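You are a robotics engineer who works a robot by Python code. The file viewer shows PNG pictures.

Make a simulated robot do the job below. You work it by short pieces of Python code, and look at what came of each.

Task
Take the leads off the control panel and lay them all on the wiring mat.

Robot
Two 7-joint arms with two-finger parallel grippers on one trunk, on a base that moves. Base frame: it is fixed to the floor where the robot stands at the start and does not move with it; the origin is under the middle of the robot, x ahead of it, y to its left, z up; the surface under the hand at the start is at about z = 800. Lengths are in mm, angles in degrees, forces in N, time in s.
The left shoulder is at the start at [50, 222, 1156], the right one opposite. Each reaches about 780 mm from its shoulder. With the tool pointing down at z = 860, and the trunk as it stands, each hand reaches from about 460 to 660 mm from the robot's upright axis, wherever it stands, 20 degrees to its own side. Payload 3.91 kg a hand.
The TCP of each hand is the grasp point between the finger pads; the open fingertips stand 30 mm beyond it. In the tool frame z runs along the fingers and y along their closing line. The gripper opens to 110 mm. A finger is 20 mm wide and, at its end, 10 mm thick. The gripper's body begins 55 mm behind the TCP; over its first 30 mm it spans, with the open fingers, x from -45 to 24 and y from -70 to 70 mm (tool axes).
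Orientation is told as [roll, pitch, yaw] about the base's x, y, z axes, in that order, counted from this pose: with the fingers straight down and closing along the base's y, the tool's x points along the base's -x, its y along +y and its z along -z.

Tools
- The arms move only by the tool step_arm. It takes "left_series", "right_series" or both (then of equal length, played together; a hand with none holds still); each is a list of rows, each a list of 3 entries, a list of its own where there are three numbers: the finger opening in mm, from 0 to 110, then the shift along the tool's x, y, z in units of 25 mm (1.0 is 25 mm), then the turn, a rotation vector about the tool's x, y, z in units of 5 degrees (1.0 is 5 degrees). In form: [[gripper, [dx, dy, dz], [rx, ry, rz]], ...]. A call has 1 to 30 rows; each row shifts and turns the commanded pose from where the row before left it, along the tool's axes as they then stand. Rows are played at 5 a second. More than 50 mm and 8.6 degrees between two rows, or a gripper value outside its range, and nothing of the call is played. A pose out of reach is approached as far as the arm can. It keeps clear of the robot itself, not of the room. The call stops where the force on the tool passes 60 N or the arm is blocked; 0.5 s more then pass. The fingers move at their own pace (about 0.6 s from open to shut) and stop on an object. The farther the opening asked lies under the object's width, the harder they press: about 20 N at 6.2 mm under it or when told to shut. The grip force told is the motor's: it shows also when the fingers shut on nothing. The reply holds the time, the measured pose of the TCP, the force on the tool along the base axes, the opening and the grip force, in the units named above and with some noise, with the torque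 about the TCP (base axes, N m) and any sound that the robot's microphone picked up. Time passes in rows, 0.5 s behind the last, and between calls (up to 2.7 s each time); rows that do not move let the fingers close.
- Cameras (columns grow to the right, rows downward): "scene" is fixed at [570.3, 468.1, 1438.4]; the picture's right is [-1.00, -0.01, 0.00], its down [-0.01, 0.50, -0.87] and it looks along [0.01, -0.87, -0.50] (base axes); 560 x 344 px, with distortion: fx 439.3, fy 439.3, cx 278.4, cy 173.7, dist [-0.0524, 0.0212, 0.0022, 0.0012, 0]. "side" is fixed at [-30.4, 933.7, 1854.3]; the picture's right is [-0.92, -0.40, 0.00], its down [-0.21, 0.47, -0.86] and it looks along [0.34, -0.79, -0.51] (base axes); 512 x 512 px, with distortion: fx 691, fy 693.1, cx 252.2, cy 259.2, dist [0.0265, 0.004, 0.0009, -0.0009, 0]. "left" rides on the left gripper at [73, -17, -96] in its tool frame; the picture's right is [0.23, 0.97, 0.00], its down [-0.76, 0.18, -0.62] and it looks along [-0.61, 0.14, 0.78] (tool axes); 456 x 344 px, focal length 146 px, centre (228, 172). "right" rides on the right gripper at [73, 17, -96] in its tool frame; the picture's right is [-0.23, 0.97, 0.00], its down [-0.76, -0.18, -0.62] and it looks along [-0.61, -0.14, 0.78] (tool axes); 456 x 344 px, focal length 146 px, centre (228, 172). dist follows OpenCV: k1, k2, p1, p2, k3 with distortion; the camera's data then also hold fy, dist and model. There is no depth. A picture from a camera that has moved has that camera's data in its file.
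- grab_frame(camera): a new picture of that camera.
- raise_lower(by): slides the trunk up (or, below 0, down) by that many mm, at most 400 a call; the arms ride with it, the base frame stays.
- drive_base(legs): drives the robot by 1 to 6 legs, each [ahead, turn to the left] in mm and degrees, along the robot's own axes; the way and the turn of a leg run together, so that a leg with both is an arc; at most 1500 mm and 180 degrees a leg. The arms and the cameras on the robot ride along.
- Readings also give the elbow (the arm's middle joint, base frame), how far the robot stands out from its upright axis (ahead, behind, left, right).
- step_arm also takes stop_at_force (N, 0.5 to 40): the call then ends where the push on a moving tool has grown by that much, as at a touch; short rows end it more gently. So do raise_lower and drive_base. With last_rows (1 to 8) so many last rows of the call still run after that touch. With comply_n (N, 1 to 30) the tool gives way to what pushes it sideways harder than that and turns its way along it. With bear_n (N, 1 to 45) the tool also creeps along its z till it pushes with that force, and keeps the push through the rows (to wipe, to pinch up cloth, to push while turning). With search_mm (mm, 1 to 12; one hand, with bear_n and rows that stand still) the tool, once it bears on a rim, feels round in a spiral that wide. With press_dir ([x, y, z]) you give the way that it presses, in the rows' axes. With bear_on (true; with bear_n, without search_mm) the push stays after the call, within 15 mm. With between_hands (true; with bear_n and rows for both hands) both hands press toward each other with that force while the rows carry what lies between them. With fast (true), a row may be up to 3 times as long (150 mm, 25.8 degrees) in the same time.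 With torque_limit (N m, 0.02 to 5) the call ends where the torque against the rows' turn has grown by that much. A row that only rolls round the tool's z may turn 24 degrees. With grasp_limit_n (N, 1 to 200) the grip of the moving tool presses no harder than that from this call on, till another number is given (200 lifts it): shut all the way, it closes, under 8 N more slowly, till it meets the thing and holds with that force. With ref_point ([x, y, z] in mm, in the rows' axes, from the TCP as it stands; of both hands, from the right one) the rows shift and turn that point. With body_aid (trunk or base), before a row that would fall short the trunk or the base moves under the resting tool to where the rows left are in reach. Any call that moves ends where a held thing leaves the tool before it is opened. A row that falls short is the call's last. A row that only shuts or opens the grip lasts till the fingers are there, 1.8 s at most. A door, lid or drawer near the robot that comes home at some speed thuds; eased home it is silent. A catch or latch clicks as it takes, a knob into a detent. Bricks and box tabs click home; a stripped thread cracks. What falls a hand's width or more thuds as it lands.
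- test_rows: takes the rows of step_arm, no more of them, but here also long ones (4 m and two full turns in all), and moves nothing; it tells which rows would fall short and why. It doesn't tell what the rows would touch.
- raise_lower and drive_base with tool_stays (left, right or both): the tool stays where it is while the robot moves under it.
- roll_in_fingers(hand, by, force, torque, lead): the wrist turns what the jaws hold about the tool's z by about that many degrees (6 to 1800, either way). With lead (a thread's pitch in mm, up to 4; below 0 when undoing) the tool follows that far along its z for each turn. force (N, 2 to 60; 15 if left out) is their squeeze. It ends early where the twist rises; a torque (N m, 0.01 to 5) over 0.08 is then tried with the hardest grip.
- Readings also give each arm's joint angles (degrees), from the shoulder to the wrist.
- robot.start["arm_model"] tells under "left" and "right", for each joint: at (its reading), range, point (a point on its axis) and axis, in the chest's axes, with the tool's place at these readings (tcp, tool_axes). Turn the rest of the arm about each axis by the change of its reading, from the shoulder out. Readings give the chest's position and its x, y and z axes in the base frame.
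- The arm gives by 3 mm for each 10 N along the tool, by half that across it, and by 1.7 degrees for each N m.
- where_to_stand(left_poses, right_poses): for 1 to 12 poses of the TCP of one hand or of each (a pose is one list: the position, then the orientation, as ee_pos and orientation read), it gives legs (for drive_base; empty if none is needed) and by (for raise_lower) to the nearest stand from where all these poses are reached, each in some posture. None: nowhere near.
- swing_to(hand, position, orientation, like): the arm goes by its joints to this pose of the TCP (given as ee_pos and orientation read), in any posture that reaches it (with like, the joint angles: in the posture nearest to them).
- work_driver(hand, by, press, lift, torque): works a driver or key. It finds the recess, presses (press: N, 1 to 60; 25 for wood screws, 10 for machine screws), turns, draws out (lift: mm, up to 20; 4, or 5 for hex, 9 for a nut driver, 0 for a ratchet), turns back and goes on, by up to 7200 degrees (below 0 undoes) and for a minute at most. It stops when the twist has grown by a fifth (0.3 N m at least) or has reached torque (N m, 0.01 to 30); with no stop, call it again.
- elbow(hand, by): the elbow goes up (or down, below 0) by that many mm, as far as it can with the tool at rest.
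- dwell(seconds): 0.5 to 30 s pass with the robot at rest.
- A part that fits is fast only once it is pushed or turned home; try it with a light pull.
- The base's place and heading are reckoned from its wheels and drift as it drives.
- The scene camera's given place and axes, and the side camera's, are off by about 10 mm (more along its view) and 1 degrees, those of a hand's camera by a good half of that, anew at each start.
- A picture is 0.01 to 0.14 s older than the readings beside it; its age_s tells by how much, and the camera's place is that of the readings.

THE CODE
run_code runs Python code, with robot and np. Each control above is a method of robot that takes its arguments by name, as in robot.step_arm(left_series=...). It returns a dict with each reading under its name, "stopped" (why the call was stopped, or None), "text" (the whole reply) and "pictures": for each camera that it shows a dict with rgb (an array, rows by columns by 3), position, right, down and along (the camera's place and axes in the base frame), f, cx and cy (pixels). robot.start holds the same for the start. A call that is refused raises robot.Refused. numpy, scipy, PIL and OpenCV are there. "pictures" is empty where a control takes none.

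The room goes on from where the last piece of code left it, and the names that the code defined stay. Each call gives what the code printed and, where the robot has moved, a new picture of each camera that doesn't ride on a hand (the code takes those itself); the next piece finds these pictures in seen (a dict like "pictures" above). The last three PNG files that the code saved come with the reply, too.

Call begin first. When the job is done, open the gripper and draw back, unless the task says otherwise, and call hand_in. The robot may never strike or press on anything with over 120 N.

Request:
begin()

```text
The code runs in /workdir/runs/start0.
time: 0.0
left_ee_pos: [399.9, -59.7, 1070.7]
left_orientation: [-0.1, 0.0, 0.0]
left_force: [-0.9, 0.6, -0.4]
left_moment: [-0.03, -0.04, -0.01]
left_gripper_width: 109.9
left_gripper_force: 0.1
left_joint angles: [109.5, 3.7, -93.4, 84.5, -70.4, 89.8, -99.8]
left_elbow: [331.8, 220.6, 1253.9]
right_ee_pos: [352.2, -460.4, 1068.5]
right_orientation: [0.0, 0.0, -0.1]
right_force: [-0.2, -0.1, 0.1]
right_moment: [0.02, -0.01, 0.03]
right_gripper_width: 110.1
right_gripper_force: 0.0
right_joint angles: [42.8, 82.2, -18.5, 102.8, 89.7, -115.2, 16.8]
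right_elbow: [95.3, -517.3, 1134.4]
trunk travel left (down, up): [-398.0, 84.0]
robot x, y, heading: [0.5, -3.2, 0.1]
stands out: [444.0, 293.0, 293.0, 575.0]
chest position: [-0.7, -0.2, 1157.1]
chest axes: [[1.0, 0.0, 0.0], [0.0, 1.0, 0.0], [0.0, 0.0, 1.0]]
at 0 s; pictures: scene, side
```

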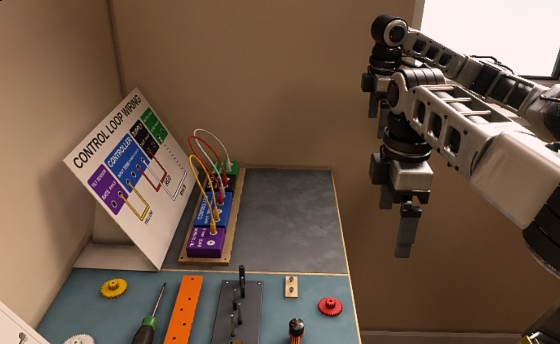

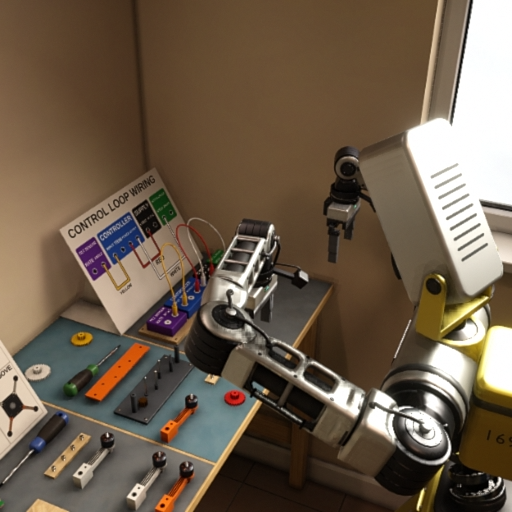

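```python
from PIL import Image
import cv2, json
def save(p,name,scale=2,crop=None):
    im=Image.fromarray(p['rgb'] if isinstance(p,dict) else p)
    if crop: im=im.crop(crop)
    im=im.resize((int(im.width*scale),int(im.height*scale)),Image.LANCZOS); im.save(name)
def grab(c):
    r=robot.grab_frame(camera=c)
    return r['pictures'][c]
print(robot.start.keys())
print(robot.start['arm_model'])
s=grab('scene'); save(s,'scene.png',5,(150,110,360,300))
l=grab('left'); save(l,'left.png',2)
r=grab('right'); save(r,'right.png',2)
for p in (s,l,r): print({k:v for k,v in p.items() if k!='rgb'})
```

```text
dict_keys(['stopped', 'text', 'time', 'left_ee_pos', 'left_orientation', 'left_force', 'left_moment', 'left_gripper_width', 'left_gripper_force', 'left_joint angles', 'left_elbow', 'right_ee_pos', 'right_orientation', 'right_force', 'right_moment', 'right_gripper_width', 'right_gripper_force', 'right_joint angles', 'right_elbow', 'trunk travel left (down, up)', 'robot x, y, heading', 'stands out', 'chest position', 'chest axes', 'pictures', 'arm_model'])
{'left': {'at': [109.49, 3.66, -93.39, 84.5, -70.41, 89.79, -99.76], 'range': [[-66.0, 170.0], [-23.0, 147.0], [-147.0, 147.0], [2.0, 144.0], [-164.0, 164.0], [-115.0, 115.0], [-172.0, 172.0]], 'point': [[50.0, 157.8, 0.0], [50.0, 222.2, 0.0], [134.0, 227.9, 29.7], [331.6, 221.3, 98.4], [365.8, 133.6, 104.9], [399.0, -59.4, 104.4], [399.0, -59.4, 49.4]], 'axis': [[0.0, -1.0, 0.0], [-0.3337, 0.0, 0.9427], [-0.9408, -0.0638, -0.333], [0.3295, 0.059, -0.9423], [-0.1695, 0.9855, 0.0024], [0.9855, 0.1695, -0.0005], [0.0003, 0.0014, 1.0]], 'slides': [False, False, False, False, False, False, False], 'tcp': [398.9, -59.6, -85.6], 'tool_axes': [[-1.0, 0.0, 0.0003], [0.0, 1.0, -0.0014], [-0.0003, -0.0014, -1.0]]}, 'right': {'at': [42.8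, 82.22, -18.52, 102.78, 89.66, -115.16, 16.77], 'range': [[-66.0, 170.0], [-23.0, 147.0], [-147.0, 147.0], [2.0, 144.0], [-164.0, 164.0], [-115.0, 115.0], [-172.0, 172.0]], 'point': [[50.0, -157.8, 0.0], [50.0, -222.2, 0.0], [58.2, -310.7, -8.9], [95.6, -516.2, -21.3], [181.3, -511.3, 17.8], [351.0, -460.2, 101.0], [351.0, -460.2, 46.0]], 'axis': [[0.0, -1.0, 0.0], [-0.7337, 0.0, -0.6795], [0.092, -0.9908, -0.0993], [-0.4053, -0.1284, 0.9051], [0.8666, 0.2612, 0.4252], [0.2885, -0.9575, 0.0], [0.0, -0.0001, -1.0]], 'slides': [False, False, False, False, False, False, False], 'tcp': [351.0, -460.2, -89.0], 'tool_axes': [[-1.0, 0.0, 0.0], [0.0, 1.0, -0.0001], [0.0, -0.0001, -1.0]]}}
{'position': array([ 570.3,  468.1, 1438.4]), 'right': array([-0.9999, -0.0144,  0.    ]), 'down': array([-0.0072,  0.5005, -0.8657]), 'along': array([ 0.0125, -0.8656, -0.5005]), 'f': 439.3, 'cx': 278.4, 'cy': 173.7, 'fy': 439.3, 'dist': array([-0.0524,  0.0212,  0.0022,  0.0012,  0.    ]), 'model': 'radial', 'age_s': 0.103}
{'position': array([ 325.4,  -76.1, 1167.1]), 'right': array([-0.2286,  0.9735, -0.0032]), 'down': array([0.762 , 0.181 , 0.6218]), 'along': array([ 0.6059,  0.1397, -0.7832]), 'f': 145.5, 'cx': 228.0, 'cy': 172.0, 'age_s': 0.053}
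{'position': array([ 279.1, -442.5, 1162. ]), 'right': array([ 2.261e-01,  9.741e-01, -2.000e-04]), 'down': array([ 0.7614, -0.1766,  0.6237]), 'along': array([ 0.6076, -0.1412, -0.7817]), 'f': 145.5, 'cx': 228.0, 'cy': 172.0, 'age_s': 0.041}
at 0 s; pictures: scene.png, left.png, right.png
```

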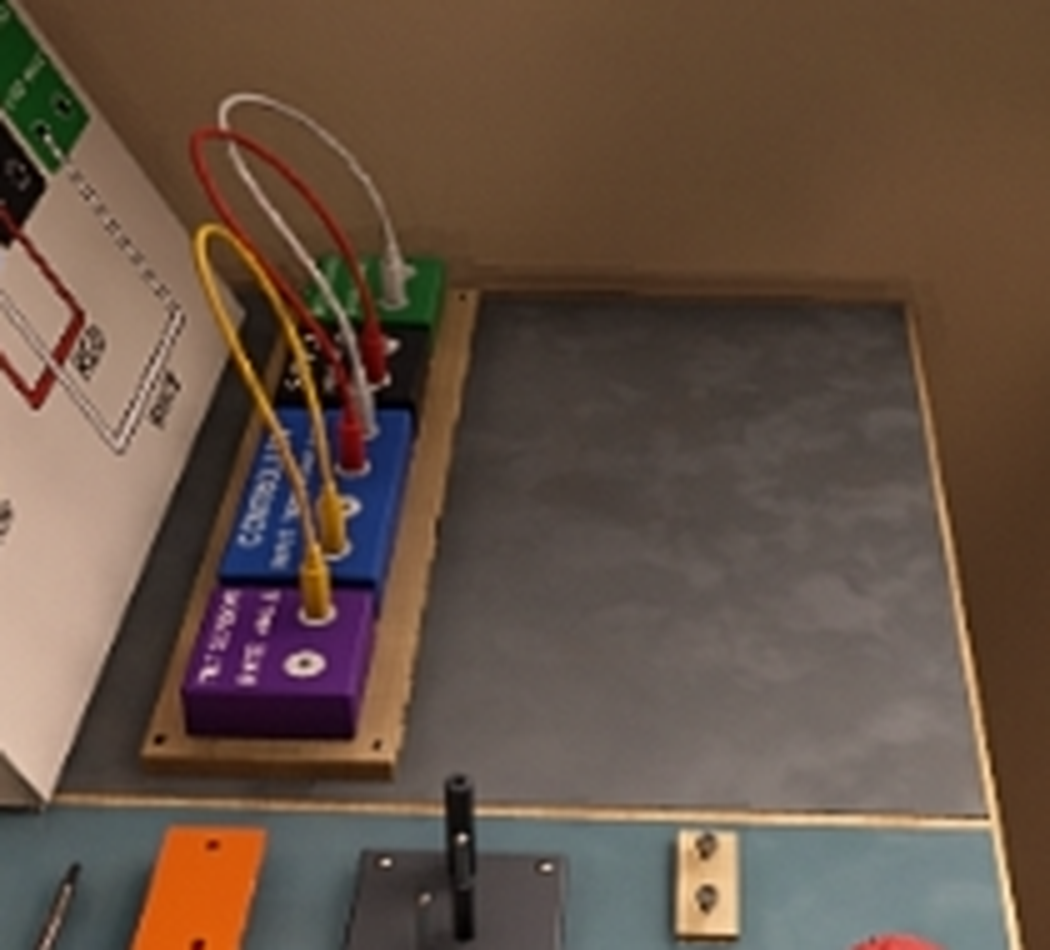

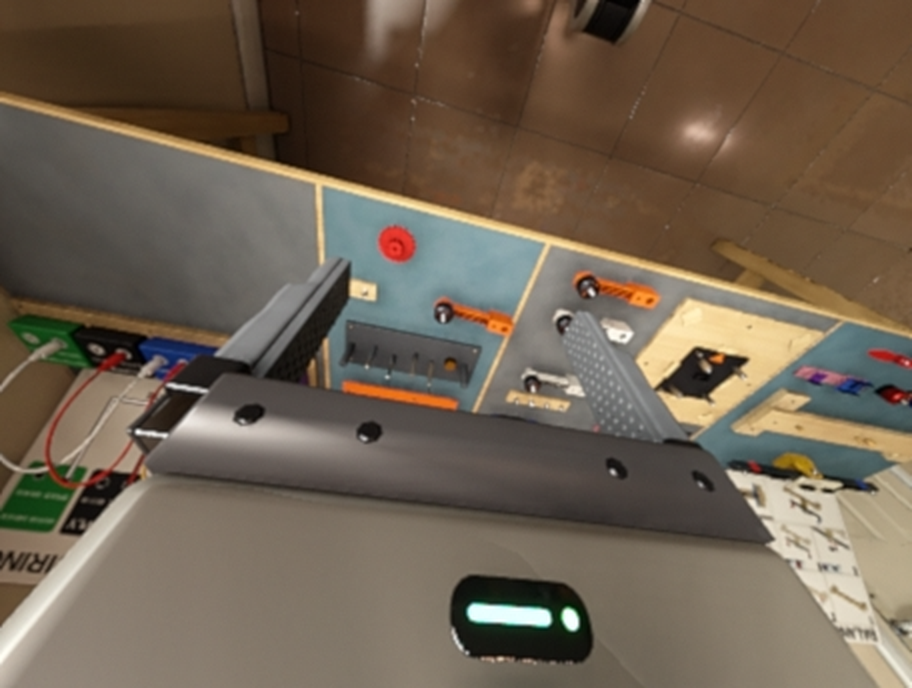

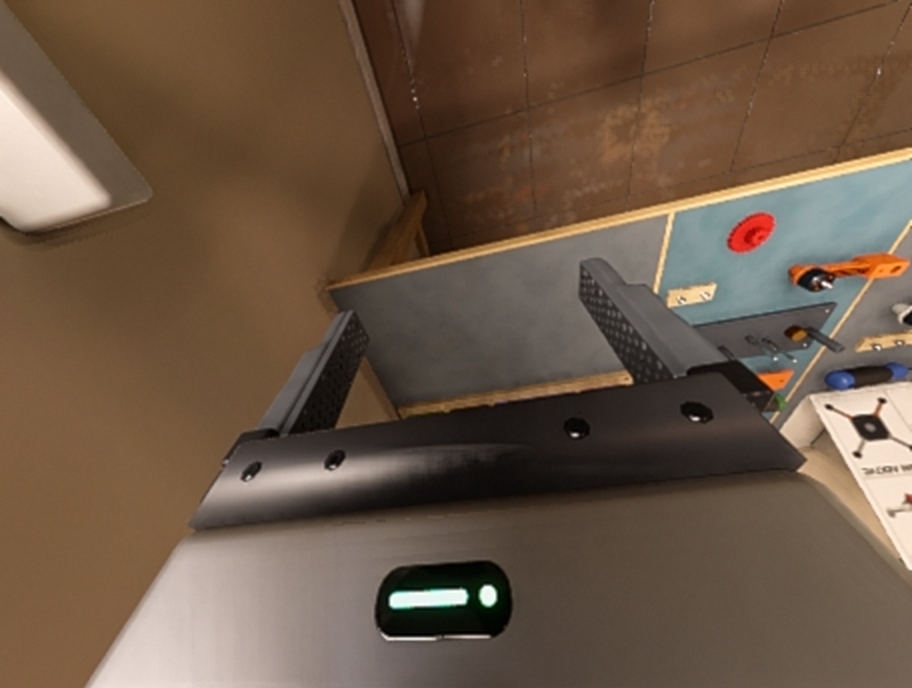

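```python
from scipy.spatial.transform import Rotation as Rot
np.set_printoptions(precision=1,suppress=True,linewidth=150)
def K(p): return np.array([[p['f'],0,p['cx']],[0,p.get('fy',p['f']),p['cy']],[0,0,1.]])
def ray(p,u,v):
    if 'dist' in p:
        x,y=cv2.undistortPoints(np.array([[[u,v]]],float),K(p),np.array(p['dist'],float))[0,0]
    else: x,y=(u-p['cx'])/p['f'],(v-p['cy'])/p['f']
    d=np.array(p['along'])+x*np.array(p['right'])+y*np.array(p['down'])
    return np.array(p['position'],float),d/np.linalg.norm(d)
def onz(p,u,v,z):
    o,d=ray(p,u,v); return o+d*(z-o[2])/d[2]
def proj(p,X):
    X=np.atleast_2d(np.array(X,float))-p['position']
    C=np.stack([X@p['right'],X@p['down'],X@p['along']],1)
    uv,_=cv2.projectPoints(C,np.zeros(3),np.zeros(3),K(p),np.array(p.get('dist',np.zeros(5)),float))
    return uv[:,0,:].squeeze()
def tri(obs):
    A=np.zeros((3,3));b=np.zeros(3);rs=[]
    for p,u,v in obs:
        o,d=ray(p,u,v);M=np.eye(3)-np.outer(d,d);A+=M;b+=M@o;rs.append((o,M))
    X=np.linalg.solve(A,b)
    return X,[round(float(np.linalg.norm(M@(X-o))),1) for o,M in rs]
sd=grab('side'); save(sd,'side.png',6,(130,190,290,350))
def sc(x,y): return 150+x/5,110+y/5
for n,(x,y),z in [('mat far-front',(905,303),800),('mat near front',(985,815),800),('mat near back',(50,795),800),('board near front',(395,765),812),('board near back',(142,758),812),('board far front',(478,292),812),
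  ('y1',(316,612),840),('y2',(336,548),840),('r1',(352,467),840),('w1',(365,430),840),('r2',(375,378),840),('w2',(395,303),840)]:
    print(n,onz(s,*sc(x,y),z))
print(onz(r,330/2,290/2,800),onz(r,672/2,212/2,800),onz(l,319/2,183/2,800))
print(tri([(s,*sc(985,820)),(r,672/2,212/2),(l,319/2,183/2)]))
```

```text
mat far-front [ 431.8 -656.5  800. ]
mat near front [ 436.9 -223.5  800. ]
mat near back [ 831.6 -229.1  800. ]
board near front [ 684.9 -237.3  812. ]
board near back [ 793.  -239.6  812. ]
board far front [ 681.9 -644.7  812. ]
y1 [ 725.9 -305.3  840. ]
y2 [ 723.5 -353.3  840. ]
r1 [ 724.7 -420.1  840. ]
w1 [ 722.4 -453.3  840. ]
r2 [ 723.3 -503.   840. ]
w2 [ 721.7 -582.   840. ]
[ 427.7 -656.4  800. ] [ 425.3 -217.4  800. ] [ 420.6 -212.7  800. ]
(array([ 428.6, -217.2,  796.9]), [9.7, 2.6, 7.4])
at 0 s; pictures: side.png
```

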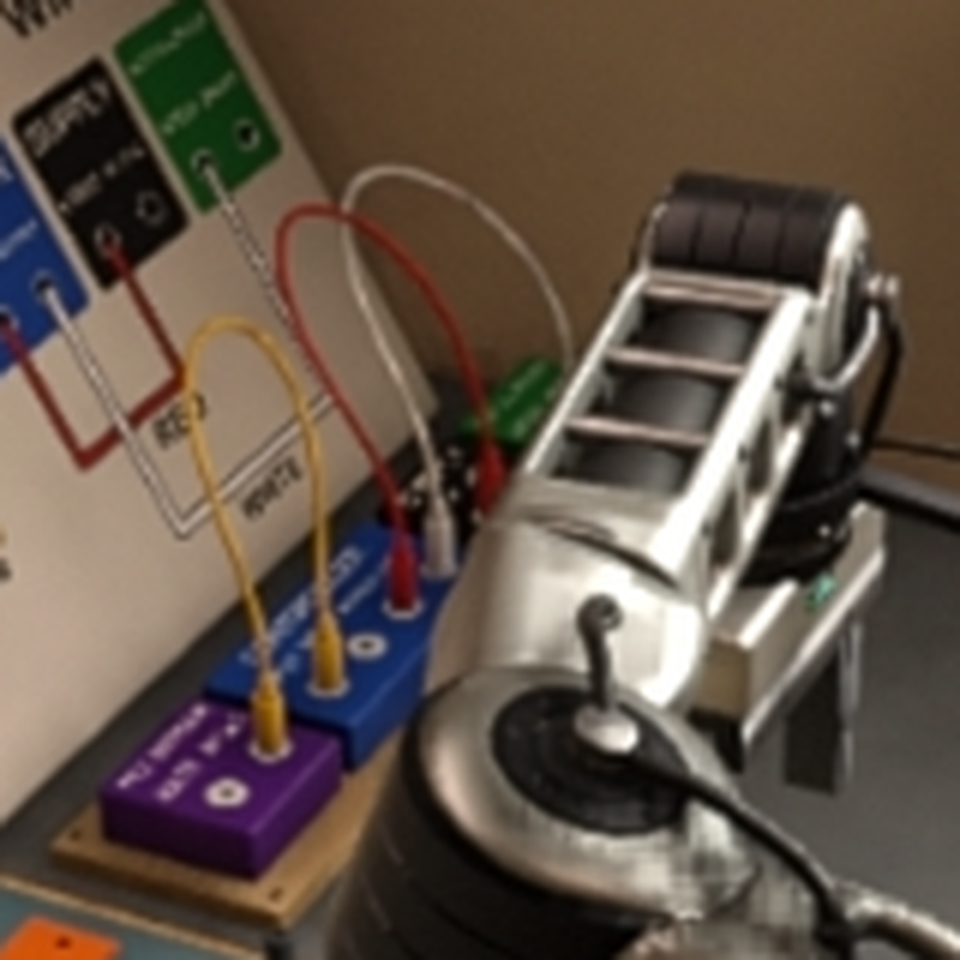

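```python
save(s,'scene.png',2); save(sd,'side.png',2)
print('baseboard',onz(r,357/2,10/2,0),onz(r,410/2,185/2,0), onz(l,262/2,20/2,0),onz(l,272/2,150/2,0))
for z in (950,1000,1050,1100): print('sill',onz(r,150/2,195/2,z),onz(r,25/2,232/2,z))
def Rm(o): return Rot.from_euler('xyz',o,degrees=True).as_matrix()@np.diag([-1.,1,-1])
def eul(R): return Rot.from_matrix(R@np.diag([-1.,1,-1])).as_euler('xyz',degrees=True)
poses=[[702,-305,876,0,-45,0],[702,-420,876,0,-45,0],[702,-500,876,0,-45,-10],[702,-575,876,0,-45,-20],[702,-575,950,0,-45,-20],[500,-300,830,0,-30,0],[500,-560,830,0,-30,-20]]
print(robot.where_to_stand(right_poses=poses))
```

```text
baseboard [  12.8 -651.9    0. ] [ 440.4 -648.2    0. ] [ 254.  -639.2    0. ] [ 562.  -658.3    0. ]
sill [ 275.2 -649.5  950. ] [ 274.9 -757.1  950. ]
sill [ 276.2 -600.7 1000. ] [ 275.9 -682.9 1000. ]
sill [ 277.1 -551.9 1050. ] [ 276.9 -608.7 1050. ]
sill [ 278. -503. 1100.] [ 277.9 -534.5 1100. ]
{'stopped': None, 'text': 'legs: [[0.0, -26.6], [167.7, 0.0], [0.0, 26.6]]\nby: 0.0', 'legs': [[0.0, -26.6], [167.7, 0.0], [0.0, 26.6]], 'by': 0.0, 'pictures': {}}
at 0 s; pictures: scene, side, scene.png, side.png
```

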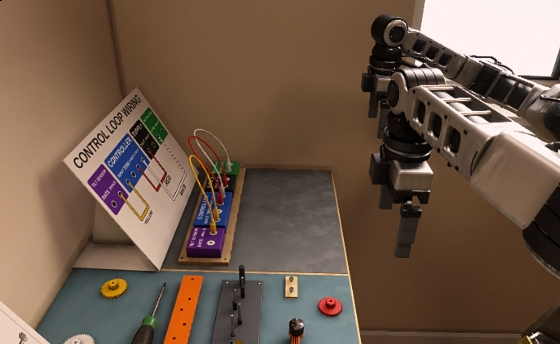

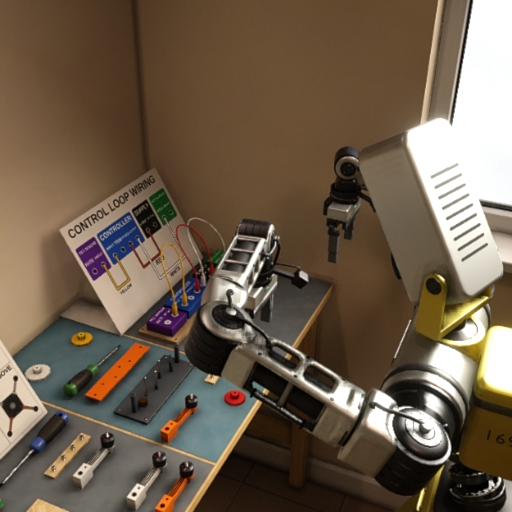

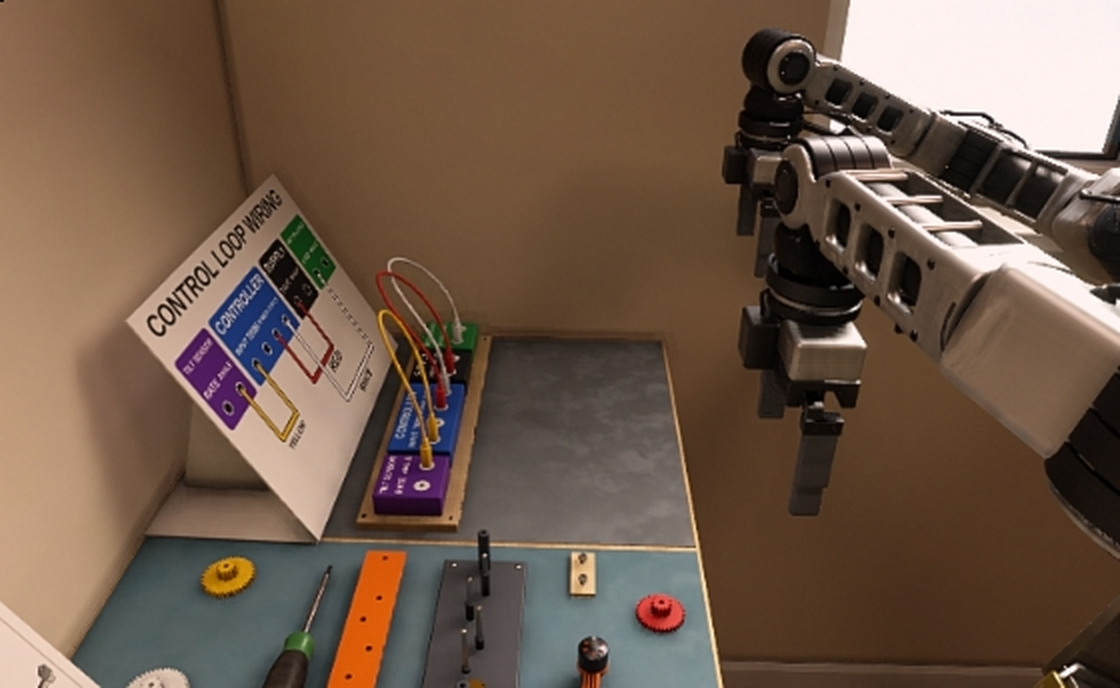

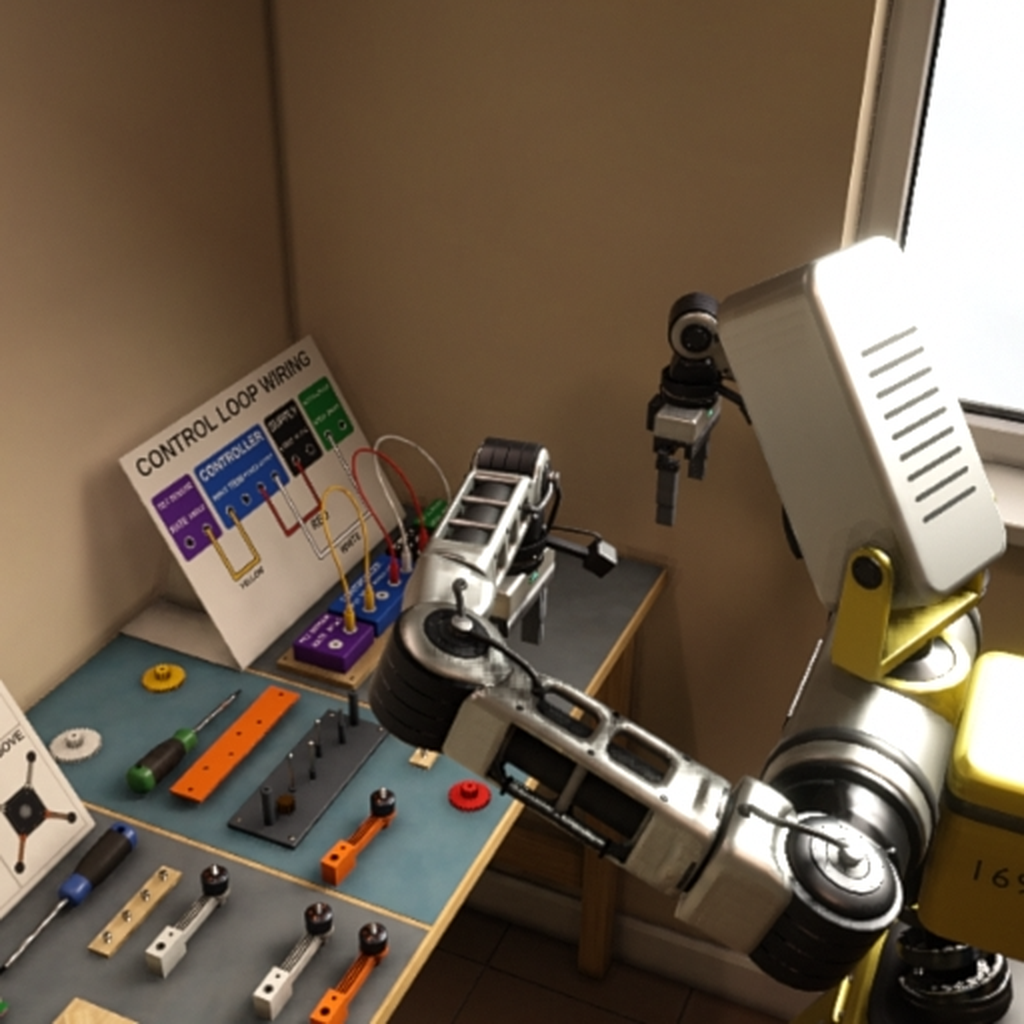

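```python
S=dict(robot.start)
G={'left':110.,'right':110.}
def upd(r):
    global S
    if 'right_ee_pos' in r: S=r
    return r
def pose(h): return np.array(S[h+'_ee_pos'],float),Rm(S[h+'_orientation'])
def mkrows(p0,R0,wps,g,step=25,ang=5,minn=1):
    rows=[];p,R=p0.copy(),R0.copy()
    for (p1,R1) in wps:
        p1=np.array(p1,float)
        rv=Rot.from_matrix(R.T@R1).as_rotvec()
        n=max(minn,int(np.ceil(np.linalg.norm(p1-p)/step)),int(np.ceil(np.degrees(np.linalg.norm(rv))/ang)))
        d=(p1-p)/n; dR=Rot.from_rotvec(rv/n).as_matrix()
        for i in range(n):
            rows.append([float(g),(R.T@d/25).tolist(),(np.degrees(rv/n)/5).tolist()])
            R=R@dR; p=p+d
    return rows
def show(h='right',r=None):
    r=r or S
    print('t',r['time'],'stop',r['stopped'],'| pos',np.array(r[h+'_ee_pos']),'ori',np.array(r[h+'_orientation']),'F',np.array(r[h+'_force']),'w',r[h+'_gripper_width'],'gf',r[h+'_gripper_force'],'elb',np.array(r[h+'_elbow']))
    for ln in r['text'].split('\n'):
        if not any(ln.startswith(k) for k in ('time','left_','right_','trunk travel','robot x','stands out','chest')): print('   >>',ln)
def go(h,p=None,o=None,g=None,step=25,ang=5,test=False,hold=0,via=None,**kw):
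    p0,R0=pose(h)
    wps=[(np.array(a,float),Rm(b)) for a,b in (via or [])]
    wps.append((p0 if p is None else np.array(p,float),R0 if o is None else Rm(o)))
    gg=G[h] if g is None else g
    rows=mkrows(p0,R0,wps,gg,step,ang)+[[float(gg),[0,0,0],[0,0,0]]]*hold
    if test:
        print(robot.test_rows(**{h+'_series':rows})['text']); return
    G[h]=gg
    for i in range(0,len(rows),30):
        r=upd(robot.step_arm(**{h+'_series':rows[i:i+30]},**kw))
        if r['stopped']: break
    show(h); return r
go('right',[480,-420,1020],[0,-35,0],test=True)
go('left',[380,120,1070],[0,0,0],test=True)
```

```text
every row is in reach
every row is in reach
at 0 s; pictures: scene, side
```

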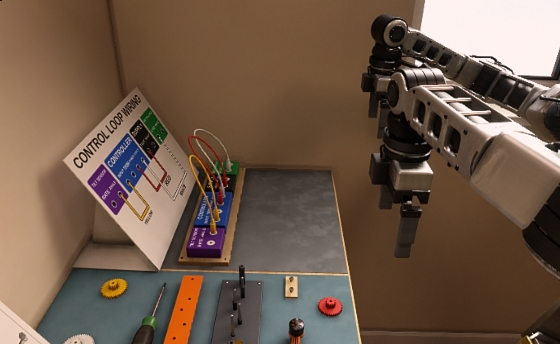

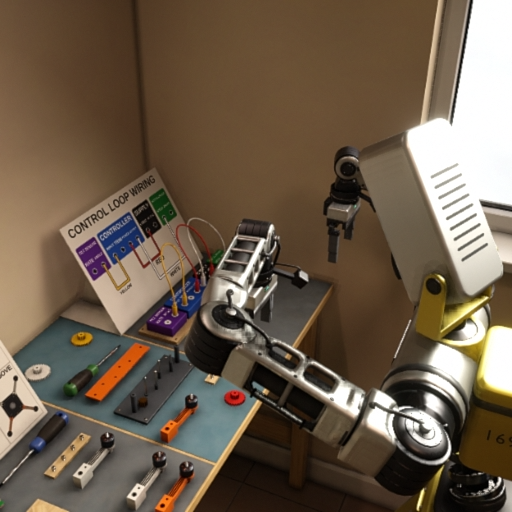

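```python
go('left',[380,120,1070],[0,0,0])
go('right',[480,-420,1020],[0,-35,0])
print(S['text'])
r1=grab('right'); save(r1,'right.png',2.5)
```

```text
t 2.1 stop None | pos [ 379.8  118.9 1070.2] ori [-0.2  0.   0. ] F [ 0.9  0.1 -1.1] w 109.9 gf 0.0 elb [ 281.3  389.6 1239.4]
   >> left joints allow a turn about the tool's z of: [70.0, -300.0]
t 4.2 stop None | pos [ 478.7 -418.5 1019.1] ori [ -0.1 -34.8   0. ] F [ 0.5  0.1 -1.1] w 110.1 gf 0.2 elb [ 105.1 -510.9 1103.7]
   >> right joints allow a turn about the tool's z of: [180.0, -190.0]
time: 4.2
left_ee_pos: [379.9, 118.5, 1070.3]
left_orientation: [-0.1, 0.0, 0.0]
left_force: [0.2, 0.3, 0.2]
left_moment: [0.01, 0.02, 0.03]
left_gripper_width: 109.9
left_gripper_force: 0.1
left_joint angles: [110.3, 38.2, -93.8, 112.3, -71.9, 92.0, -106.1]
left_elbow: [279.4, 391.7, 1241.7]
right_ee_pos: [478.7, -418.5, 1019.1]
right_orientation: [-0.1, -34.8, 0.0]
right_force: [0.5, 0.1, -1.1]
right_moment: [-0.02, 0.01, -0.05]
right_gripper_width: 110.1
right_gripper_force: 0.2
right_joint angles: [31.2, 76.2, -19.8, 108.4, 68.5, -73.0, 23.6]
right_elbow: [105.1, -510.9, 1103.7]
right joints allow a turn about the tool's z of: [180.0, -190.0]
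trunk travel left (down, up): [-398.0, 84.0]
robot x, y, heading: [0.5, -3.2, 0.1]
stands out: [504.0, 293.0, 450.0, 575.0]
chest position: [-0.2, 0.5, 1159.0]
chest axes: [[1.0, 0.0, 0.0], [0.0, 1.0, 0.0], [0.0, 0.0, 1.0]]
at 4 s; pictures: scene, side, right.png
```

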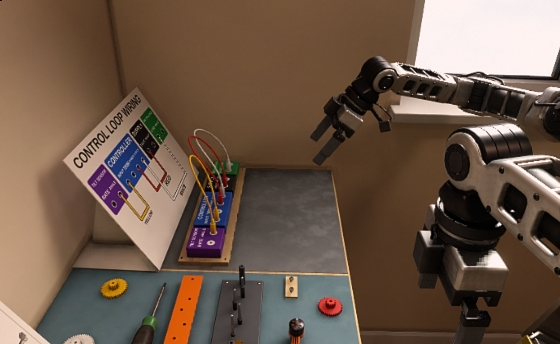

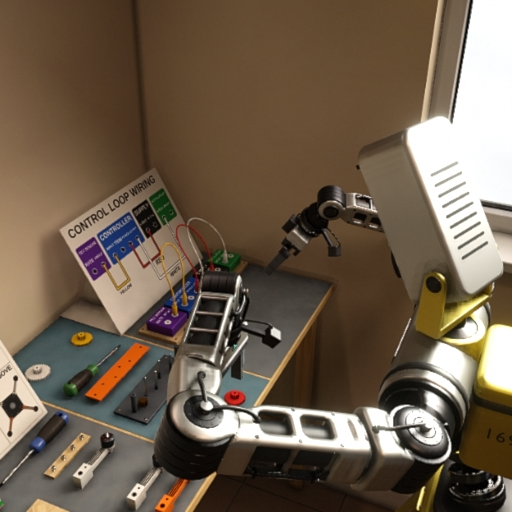

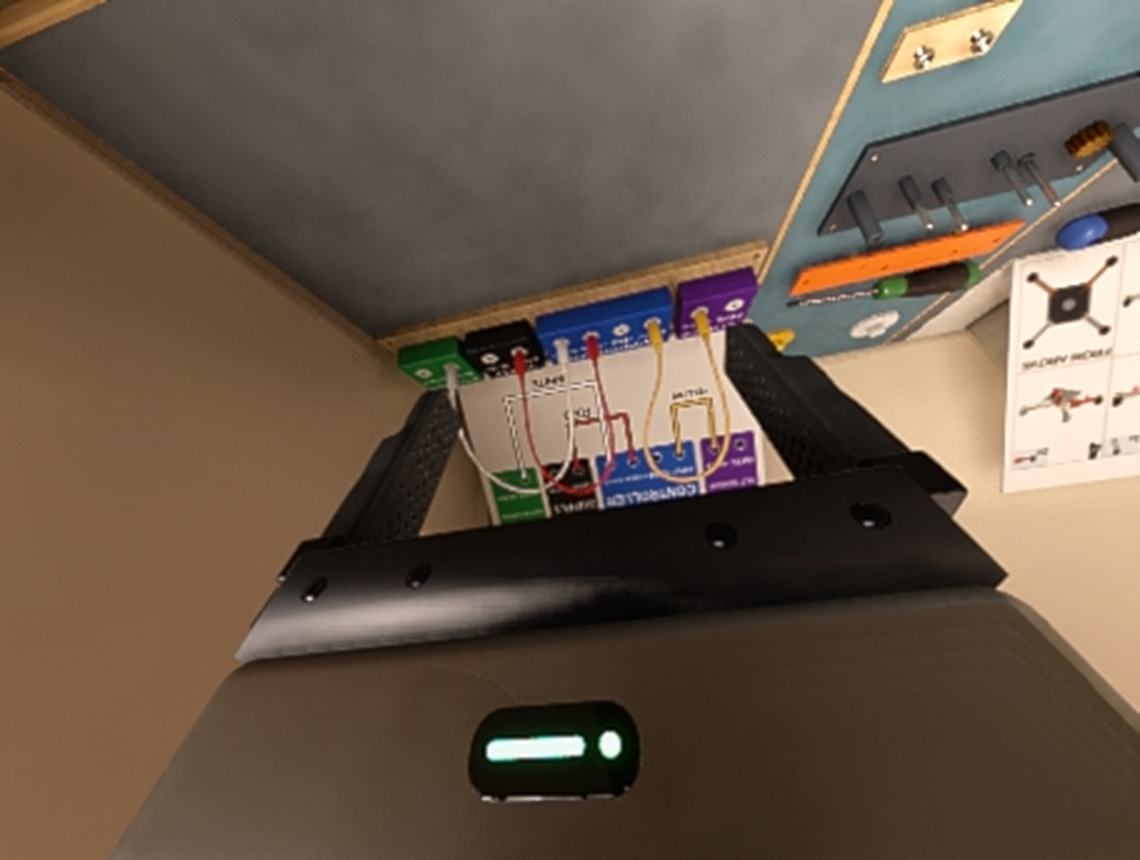

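```python
upd(robot.drive_base(legs=[[115,0]],stop_at_force=15)); print(S['text'])
r2=grab('right'); save(np.rot90(r2['rgb'],2).copy(),'right.png',4,(90,120,370,300))
```

```text
time: 7.2
left_ee_pos: [495.0, 118.0, 1069.5]
left_orientation: [-0.1, 0.0, -0.1]
left_force: [-0.2, 0.4, 0.1]
left_moment: [-0.01, 0.02, 0.0]
left_gripper_width: 109.9
left_gripper_force: 0.1
left_joint angles: [110.3, 38.2, -93.8, 112.4, -71.9, 92.0, -106.0]
left_elbow: [399.8, 387.1, 1241.0]
right_ee_pos: [594.4, -419.1, 1019.1]
right_orientation: [-0.1, -34.8, 0.0]
right_force: [-0.4, 0.3, -0.6]
right_moment: [0.03, -0.02, 0.03]
right_gripper_width: 110.1
right_gripper_force: 0.1
right_joint angles: [31.3, 76.1, -19.8, 108.3, 68.5, -73.1, 23.5]
right_elbow: [221.0, -509.2, 1102.6]
trunk travel left (down, up): [-401.0, 82.0]
robot x, y, heading: [116.0, -3.1, -0.1]
stands out: [504.0, 293.0, 450.0, 575.0]
chest position: [116.4, -0.8, 1158.9]
chest axes: [[1.0, -0.0019, 0.0001], [0.0019, 1.0, 0.0], [-0.0001, 0.0, 1.0]]
at 7 s; pictures: scene, side, right.png
```

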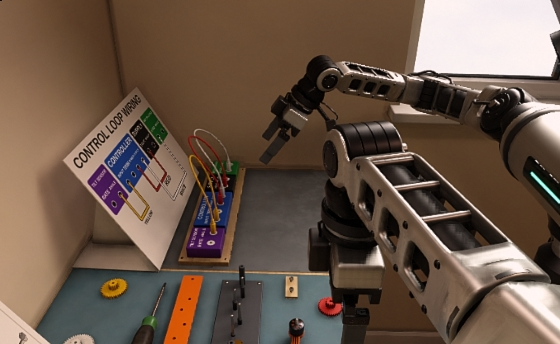

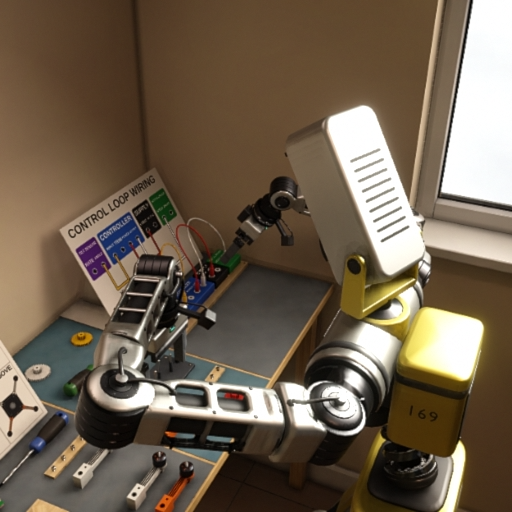

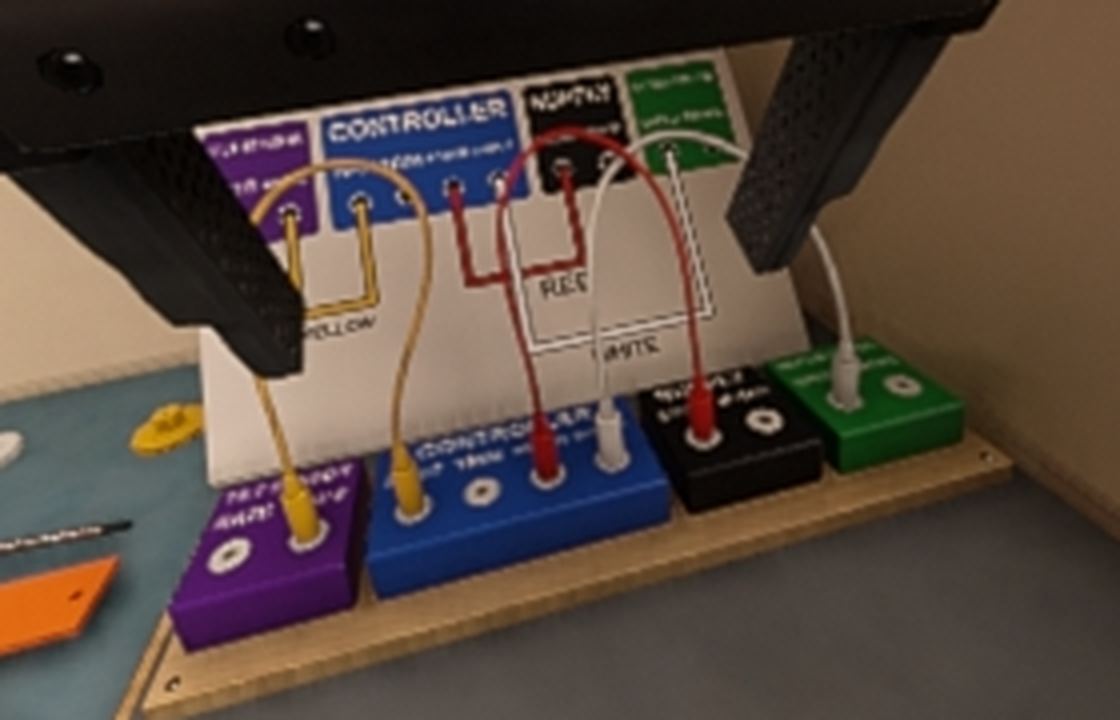

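```python
go('left',[430,330,1050],[0,0,30],test=True)
go('left',[430,330,1050],[0,0,30])
def sv(p,name,crop=(90,120,370,300),k=4): save(np.rot90(p['rgb'],2).copy(),name,k,crop)
def uv(x,y,crop=(90,120,370,300),k=4): # from rotated, cropped, scaled picture to raw pixel
    return 455-(crop[0]+(x+.5)/k-.5), 343-(crop[1]+(y+.5)/k-.5)
go('right',[640,-340,920],[0,-45,0],test=True)
go('right',[640,-340,920],[0,-45,0])
r3=grab('right'); sv(r3,'r3.png')
```

```text
every row is in reach
t 9.7 stop None | pos [ 426.3  330.5 1051. ] ori [ 0.1  0.1 30. ] F [ 0.6  0.2 -0.9] w 109.9 gf 0.0 elb [ 216.3  514.4 1178.3]
   >> left joints allow a turn about the tool's z of: [60.0, -270.0]
every row is in reach
t 11.4 stop None | pos [ 639.7 -338.8  921. ] ori [  0.  -44.9  -0.1] F [0.3 0.3 0. ] w 110.1 gf 0.1 elb [ 252.6 -470.7 1020. ]
   >> right joints allow a turn about the tool's z of: [210.0, -230.0]
at 11 s; pictures: scene, side, r3.png
```

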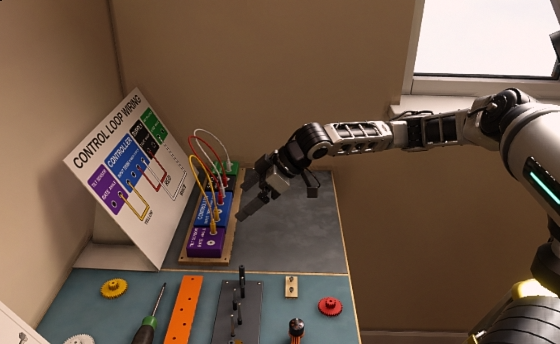

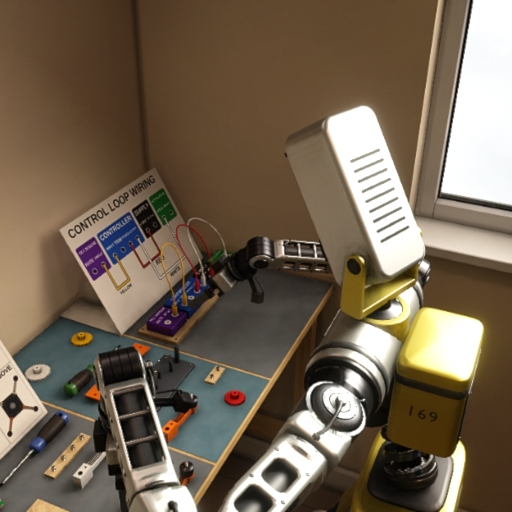

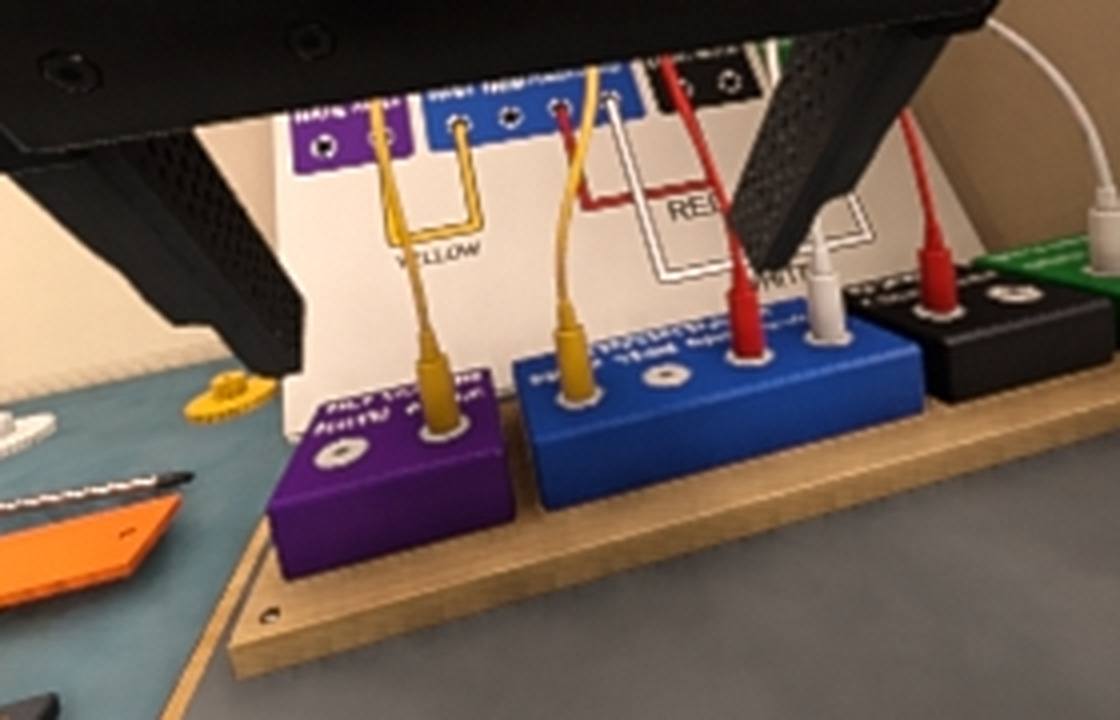

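```python
go('right',[640,-480,920],[0,-45,0])
r4=grab('right'); sv(r4,'r4.png')
```

```text
t 13.1 stop None | pos [ 641.2 -480.9  920. ] ori [  0.2 -45.4  -0.1] F [ 0.4 -0.7 -1.3] w 110.1 gf 0.0 elb [ 219.1 -502.2 1068.6]
   >> right joints allow a turn about the tool's z of: [300.0, -190.0]
at 13 s; pictures: scene, side, r4.png
```

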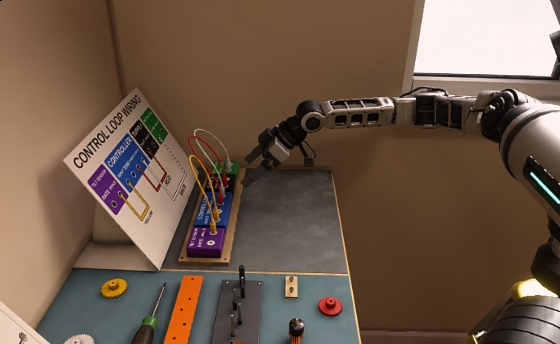

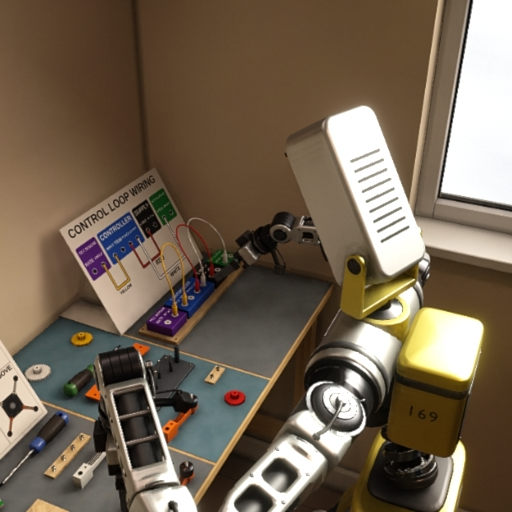

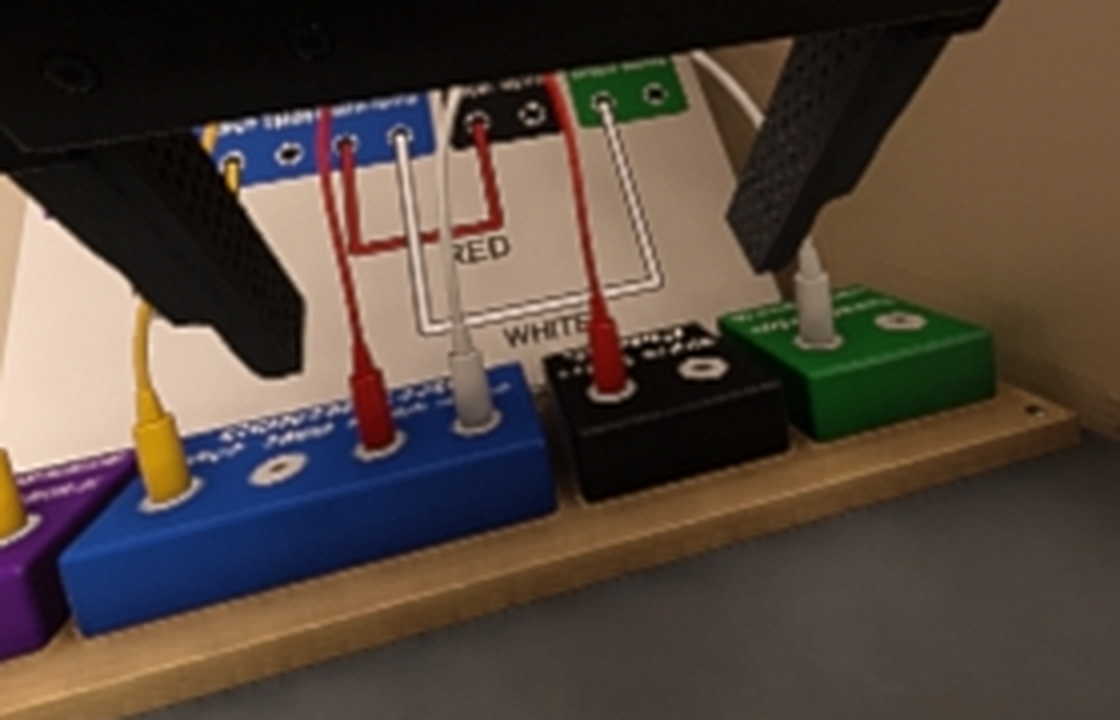

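```python
base={'y1':[(r2,308,535),(r3,445,428)],
'y2':[(r2,412,510),(r3,579,398),(r4,170,494)],
'e':[(r2,482,491),(r3,667,376),(r4,278,469)],
'r1':[(r2,547,475),(r3,750,355),(r4,379,447)],
'w1':[(r2,613,461),(r3,829,337),(r4,477,422)],
'r2':[(r2,704,436),(r3,940,311),(r4,611,391)],
'e2':[(r2,766,420),(r3,1017,293),(r4,703,368)],
'w2':[(r2,846,400),(r4,818,341)],
'e3':[(r2,903,385),(r4,902,320)],
'y2top':[(r3,569,328),(r4,154,424),(r2,403,468)],
'r1top':[(r3,743,288),(r4,367,375),(r2,543,430)],
'w1top':[(r3,822,274),(r4,466,355),(r2,607,418)],
'r2top':[(r3,935,251),(r4,602,322),(r2,701,392)],
'boardcorner':[(r2,1012,466),(r4,1079,418)],
'red apex':[(r2,570,132)],
}
P={}
for k,v in base.items():
    if len(v)>1:
        X,e=tri([(p,*uv(x,y)) for p,x,y in v]); P[k]=X; print(k,X,e)
# fingertips
p,R=pose('right')
for sx in (-10,10):
  for sy in (-55,55):
    u,v=proj(r4,p+R@np.array([sx,sy,30]))
    print(sx,sy,((455-u-90+.5)*4-.5,(343-v-120+.5)*4-.5))
print('apex y',tri([(r2,*uv(345,162)),(s,*sc(212,230)),(sd,130+232/6,190+322/6)]))
print('apex r',tri([(r2,*uv(570,132)),(s,*sc(208,133)),(sd,130+318/6,190+210/6)]))
print('apex w',tri([(r2,*uv(690,136)),(s,*sc(243,97)),(sd,130+400/6,190+170/6)]))
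```

```text
y1 [ 723.4 -302.5  838.8] [0.3, 0.3]
y2 [ 722.3 -351.7  838.8] [0.6, 0.3, 0.4]
e [ 722.9 -386.1  838.9] [0.9, 0.4, 0.9]
r1 [ 722.5 -419.7  839.1] [0.6, 0.8, 1.2]
w1 [ 722.5 -453.9  838.9] [1.1, 1.0, 0.4]
r2 [ 723.8 -504.4  838.6] [1.2, 0.7, 1.0]
e2 [ 723.8 -540.6  838.9] [0.7, 0.4, 0.6]
w2 [ 724.1 -588.8  838.6] [0.6, 0.6]
e3 [ 723.9 -624.9  839.3] [0.2, 0.2]
y2top [ 722.1 -352.4  864.4] [1.4, 1.2, 0.6]
r1top [ 723.5 -420.9  865.2] [1.0, 1.6, 1.0]
w1top [ 723.8 -454.2  863.9] [1.0, 0.8, 0.5]
r2top [ 725.9 -505.5  863.9] [0.2, 0.8, 0.9]
boardcorner [ 681.9 -653.9  810.6] [0.4, 0.4]
-10 -55 (np.float64(739.638698030644), np.float64(210.15808294663304))
-10 55 (np.float64(324.6087056290562), np.float64(289.25515706260603))
10 -55 (np.float64(773.3472160573856), np.float64(271.0290094078523))
10 55 (np.float64(323.89557795738824), np.float64(364.7798842302859))
apex y (array([ 762.7, -352.8, 1006. ]), [0.6, 2.0, 2.1])
apex r (array([ 785.8, -466.5,  998.1]), [1.0, 2.7, 3.1])
apex w (array([ 781.7, -533.6,  986.3]), [1.2, 2.9, 3.8])
at 13 s; pictures: none, as the robot has not moved
```

```python
from scipy.optimize import least_squares
cp=np.array([73,17,-96.]); 
p,R=pose('right')
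Cw=np.stack([r4['right'],r4['down'],r4['along']],1)
print(R.T@(r4['position']-p)); Ct=R.T@Cw; print(np.round(Ct,3).tolist())
def corr(pic,q):
    C=np.stack([pic['right'],pic['down'],pic['along']],1)
    C2=C@Rot.from_rotvec(np.radians(q[3:6])).as_matrix()
    d=dict(pic); d['position']=pic['position']+C@q[:3]; d['right'],d['down'],d['along']=C2.T
    return d
tips=[((-10,-55,30),(727,217)),((10,-55,30),(757,272)),((-10,55,30),(303,300)),((10,55,30),(302,372))]
keys=[k for k,v in base.items() if len(v)>1]
def res(z):
    q=z[:6];out=list(q[:3]/4)+list(q[3:]/0.5)
    for i,k in enumerate(keys):
        for pic,x,y in base[k]:
            out+=list((proj(corr(pic,q),z[6+3*i:9+3*i])-uv(x,y))/0.6)
    for t,(x,y) in tips:
        out+=list((proj(corr(r4,q),p+R@np.array(t))-uv(x,y))/1.0)
    return np.array(out)
sol=least_squares(res,np.concatenate([np.zeros(6)]+[P[k] for k in keys]))
Q=sol.x[:6]; print(Q, sol.fun[-8:])
for i,k in enumerate(keys): P[k]=sol.x[6+3*i:9+3*i]; print(k,P[k])
```

```text
[ 73.6  18.  -94.8]
[[-0.226, -0.762, -0.607], [0.974, -0.176, -0.143], [0.003, -0.623, 0.782]]
[-4.7  1.6  1.5  0.1  0.   0.6] [ 0.6  1.  -0.3 -0.7 -0.4  0.6 -0.1 -0.7]
y1 [ 724.3 -306.3  839.7]
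y2 [ 723.  -355.5  839.8]
e [ 723.4 -389.8  839.6]
r1 [ 723.1 -423.4  839.3]
w1 [ 723.6 -457.7  838.8]
r2 [ 724.5 -507.9  838. ]
e2 [ 724.5 -544.2  838. ]
w2 [ 722.3 -590.8  839. ]
e3 [ 722.3 -626.9  839.2]
y2top [ 722.8 -356.5  865.3]
r1top [ 724.  -424.7  865.4]
w1top [ 724.8 -458.3  863.7]
r2top [ 726.2 -509.3  863.4]
boardcorner [ 680.2 -654.9  811. ]
at 13 s; pictures: none, as the robot has not moved
```

```python
def gr(): return corr(grab('right'),Q)
def mark(pic,pts,name,crop=(150,130,330,270),k=6):
    im=Image.fromarray(np.rot90(pic['rgb'],2).copy()).crop(crop); im=np.array(im.resize((im.width*k,im.height*k),Image.LANCZOS))
    for X in pts:
        u,v=proj(pic,X); x,y=(455-u-crop[0]+.5)*k-.5,(343-v-crop[1]+.5)*k-.5
        cv2.drawMarker(im,(int(x),int(y)),(0,255,255),cv2.MARKER_CROSS,10,1)
    Image.fromarray(im).save(name)
def tool(v,h='right'):
    p,R=pose(h); return p+R@np.array(v,float)
go('right',[660,-306,905],[0,-45,0],g=30)
go('right',[680,-306,878],[0,-45,0],step=12,hold=2)
a=gr(); mark(a,[P['y1'],P['y1']+[0,0,26],tool([0,0,20]),tool([10,15,30]),tool([10,-15,30]),tool([-10,15,30]),tool([-10,-15,30])],'a.png')
```

```text
t 15.3 stop None | pos [ 660.1 -306.   901.7] ori [ -0.2 -44.8   0. ] F [0.1 0.3 0.6] w 29.9 gf 0.1 elb [ 277.1 -446.2  996.7]
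   >> right joints allow a turn about the tool's z of: [210.0, -270.0]
t 16.4 stop None | pos [ 678.8 -305.1  879. ] ori [ -0.1 -45.    0.3] F [0.4 0.5 0.2] w 29.9 gf 0.1 elb [ 287.6 -430.7  989.9]
   >> right joints allow a turn about the tool's z of: [210.0, -270.0]
at 16 s; pictures: scene, side, a.png
```

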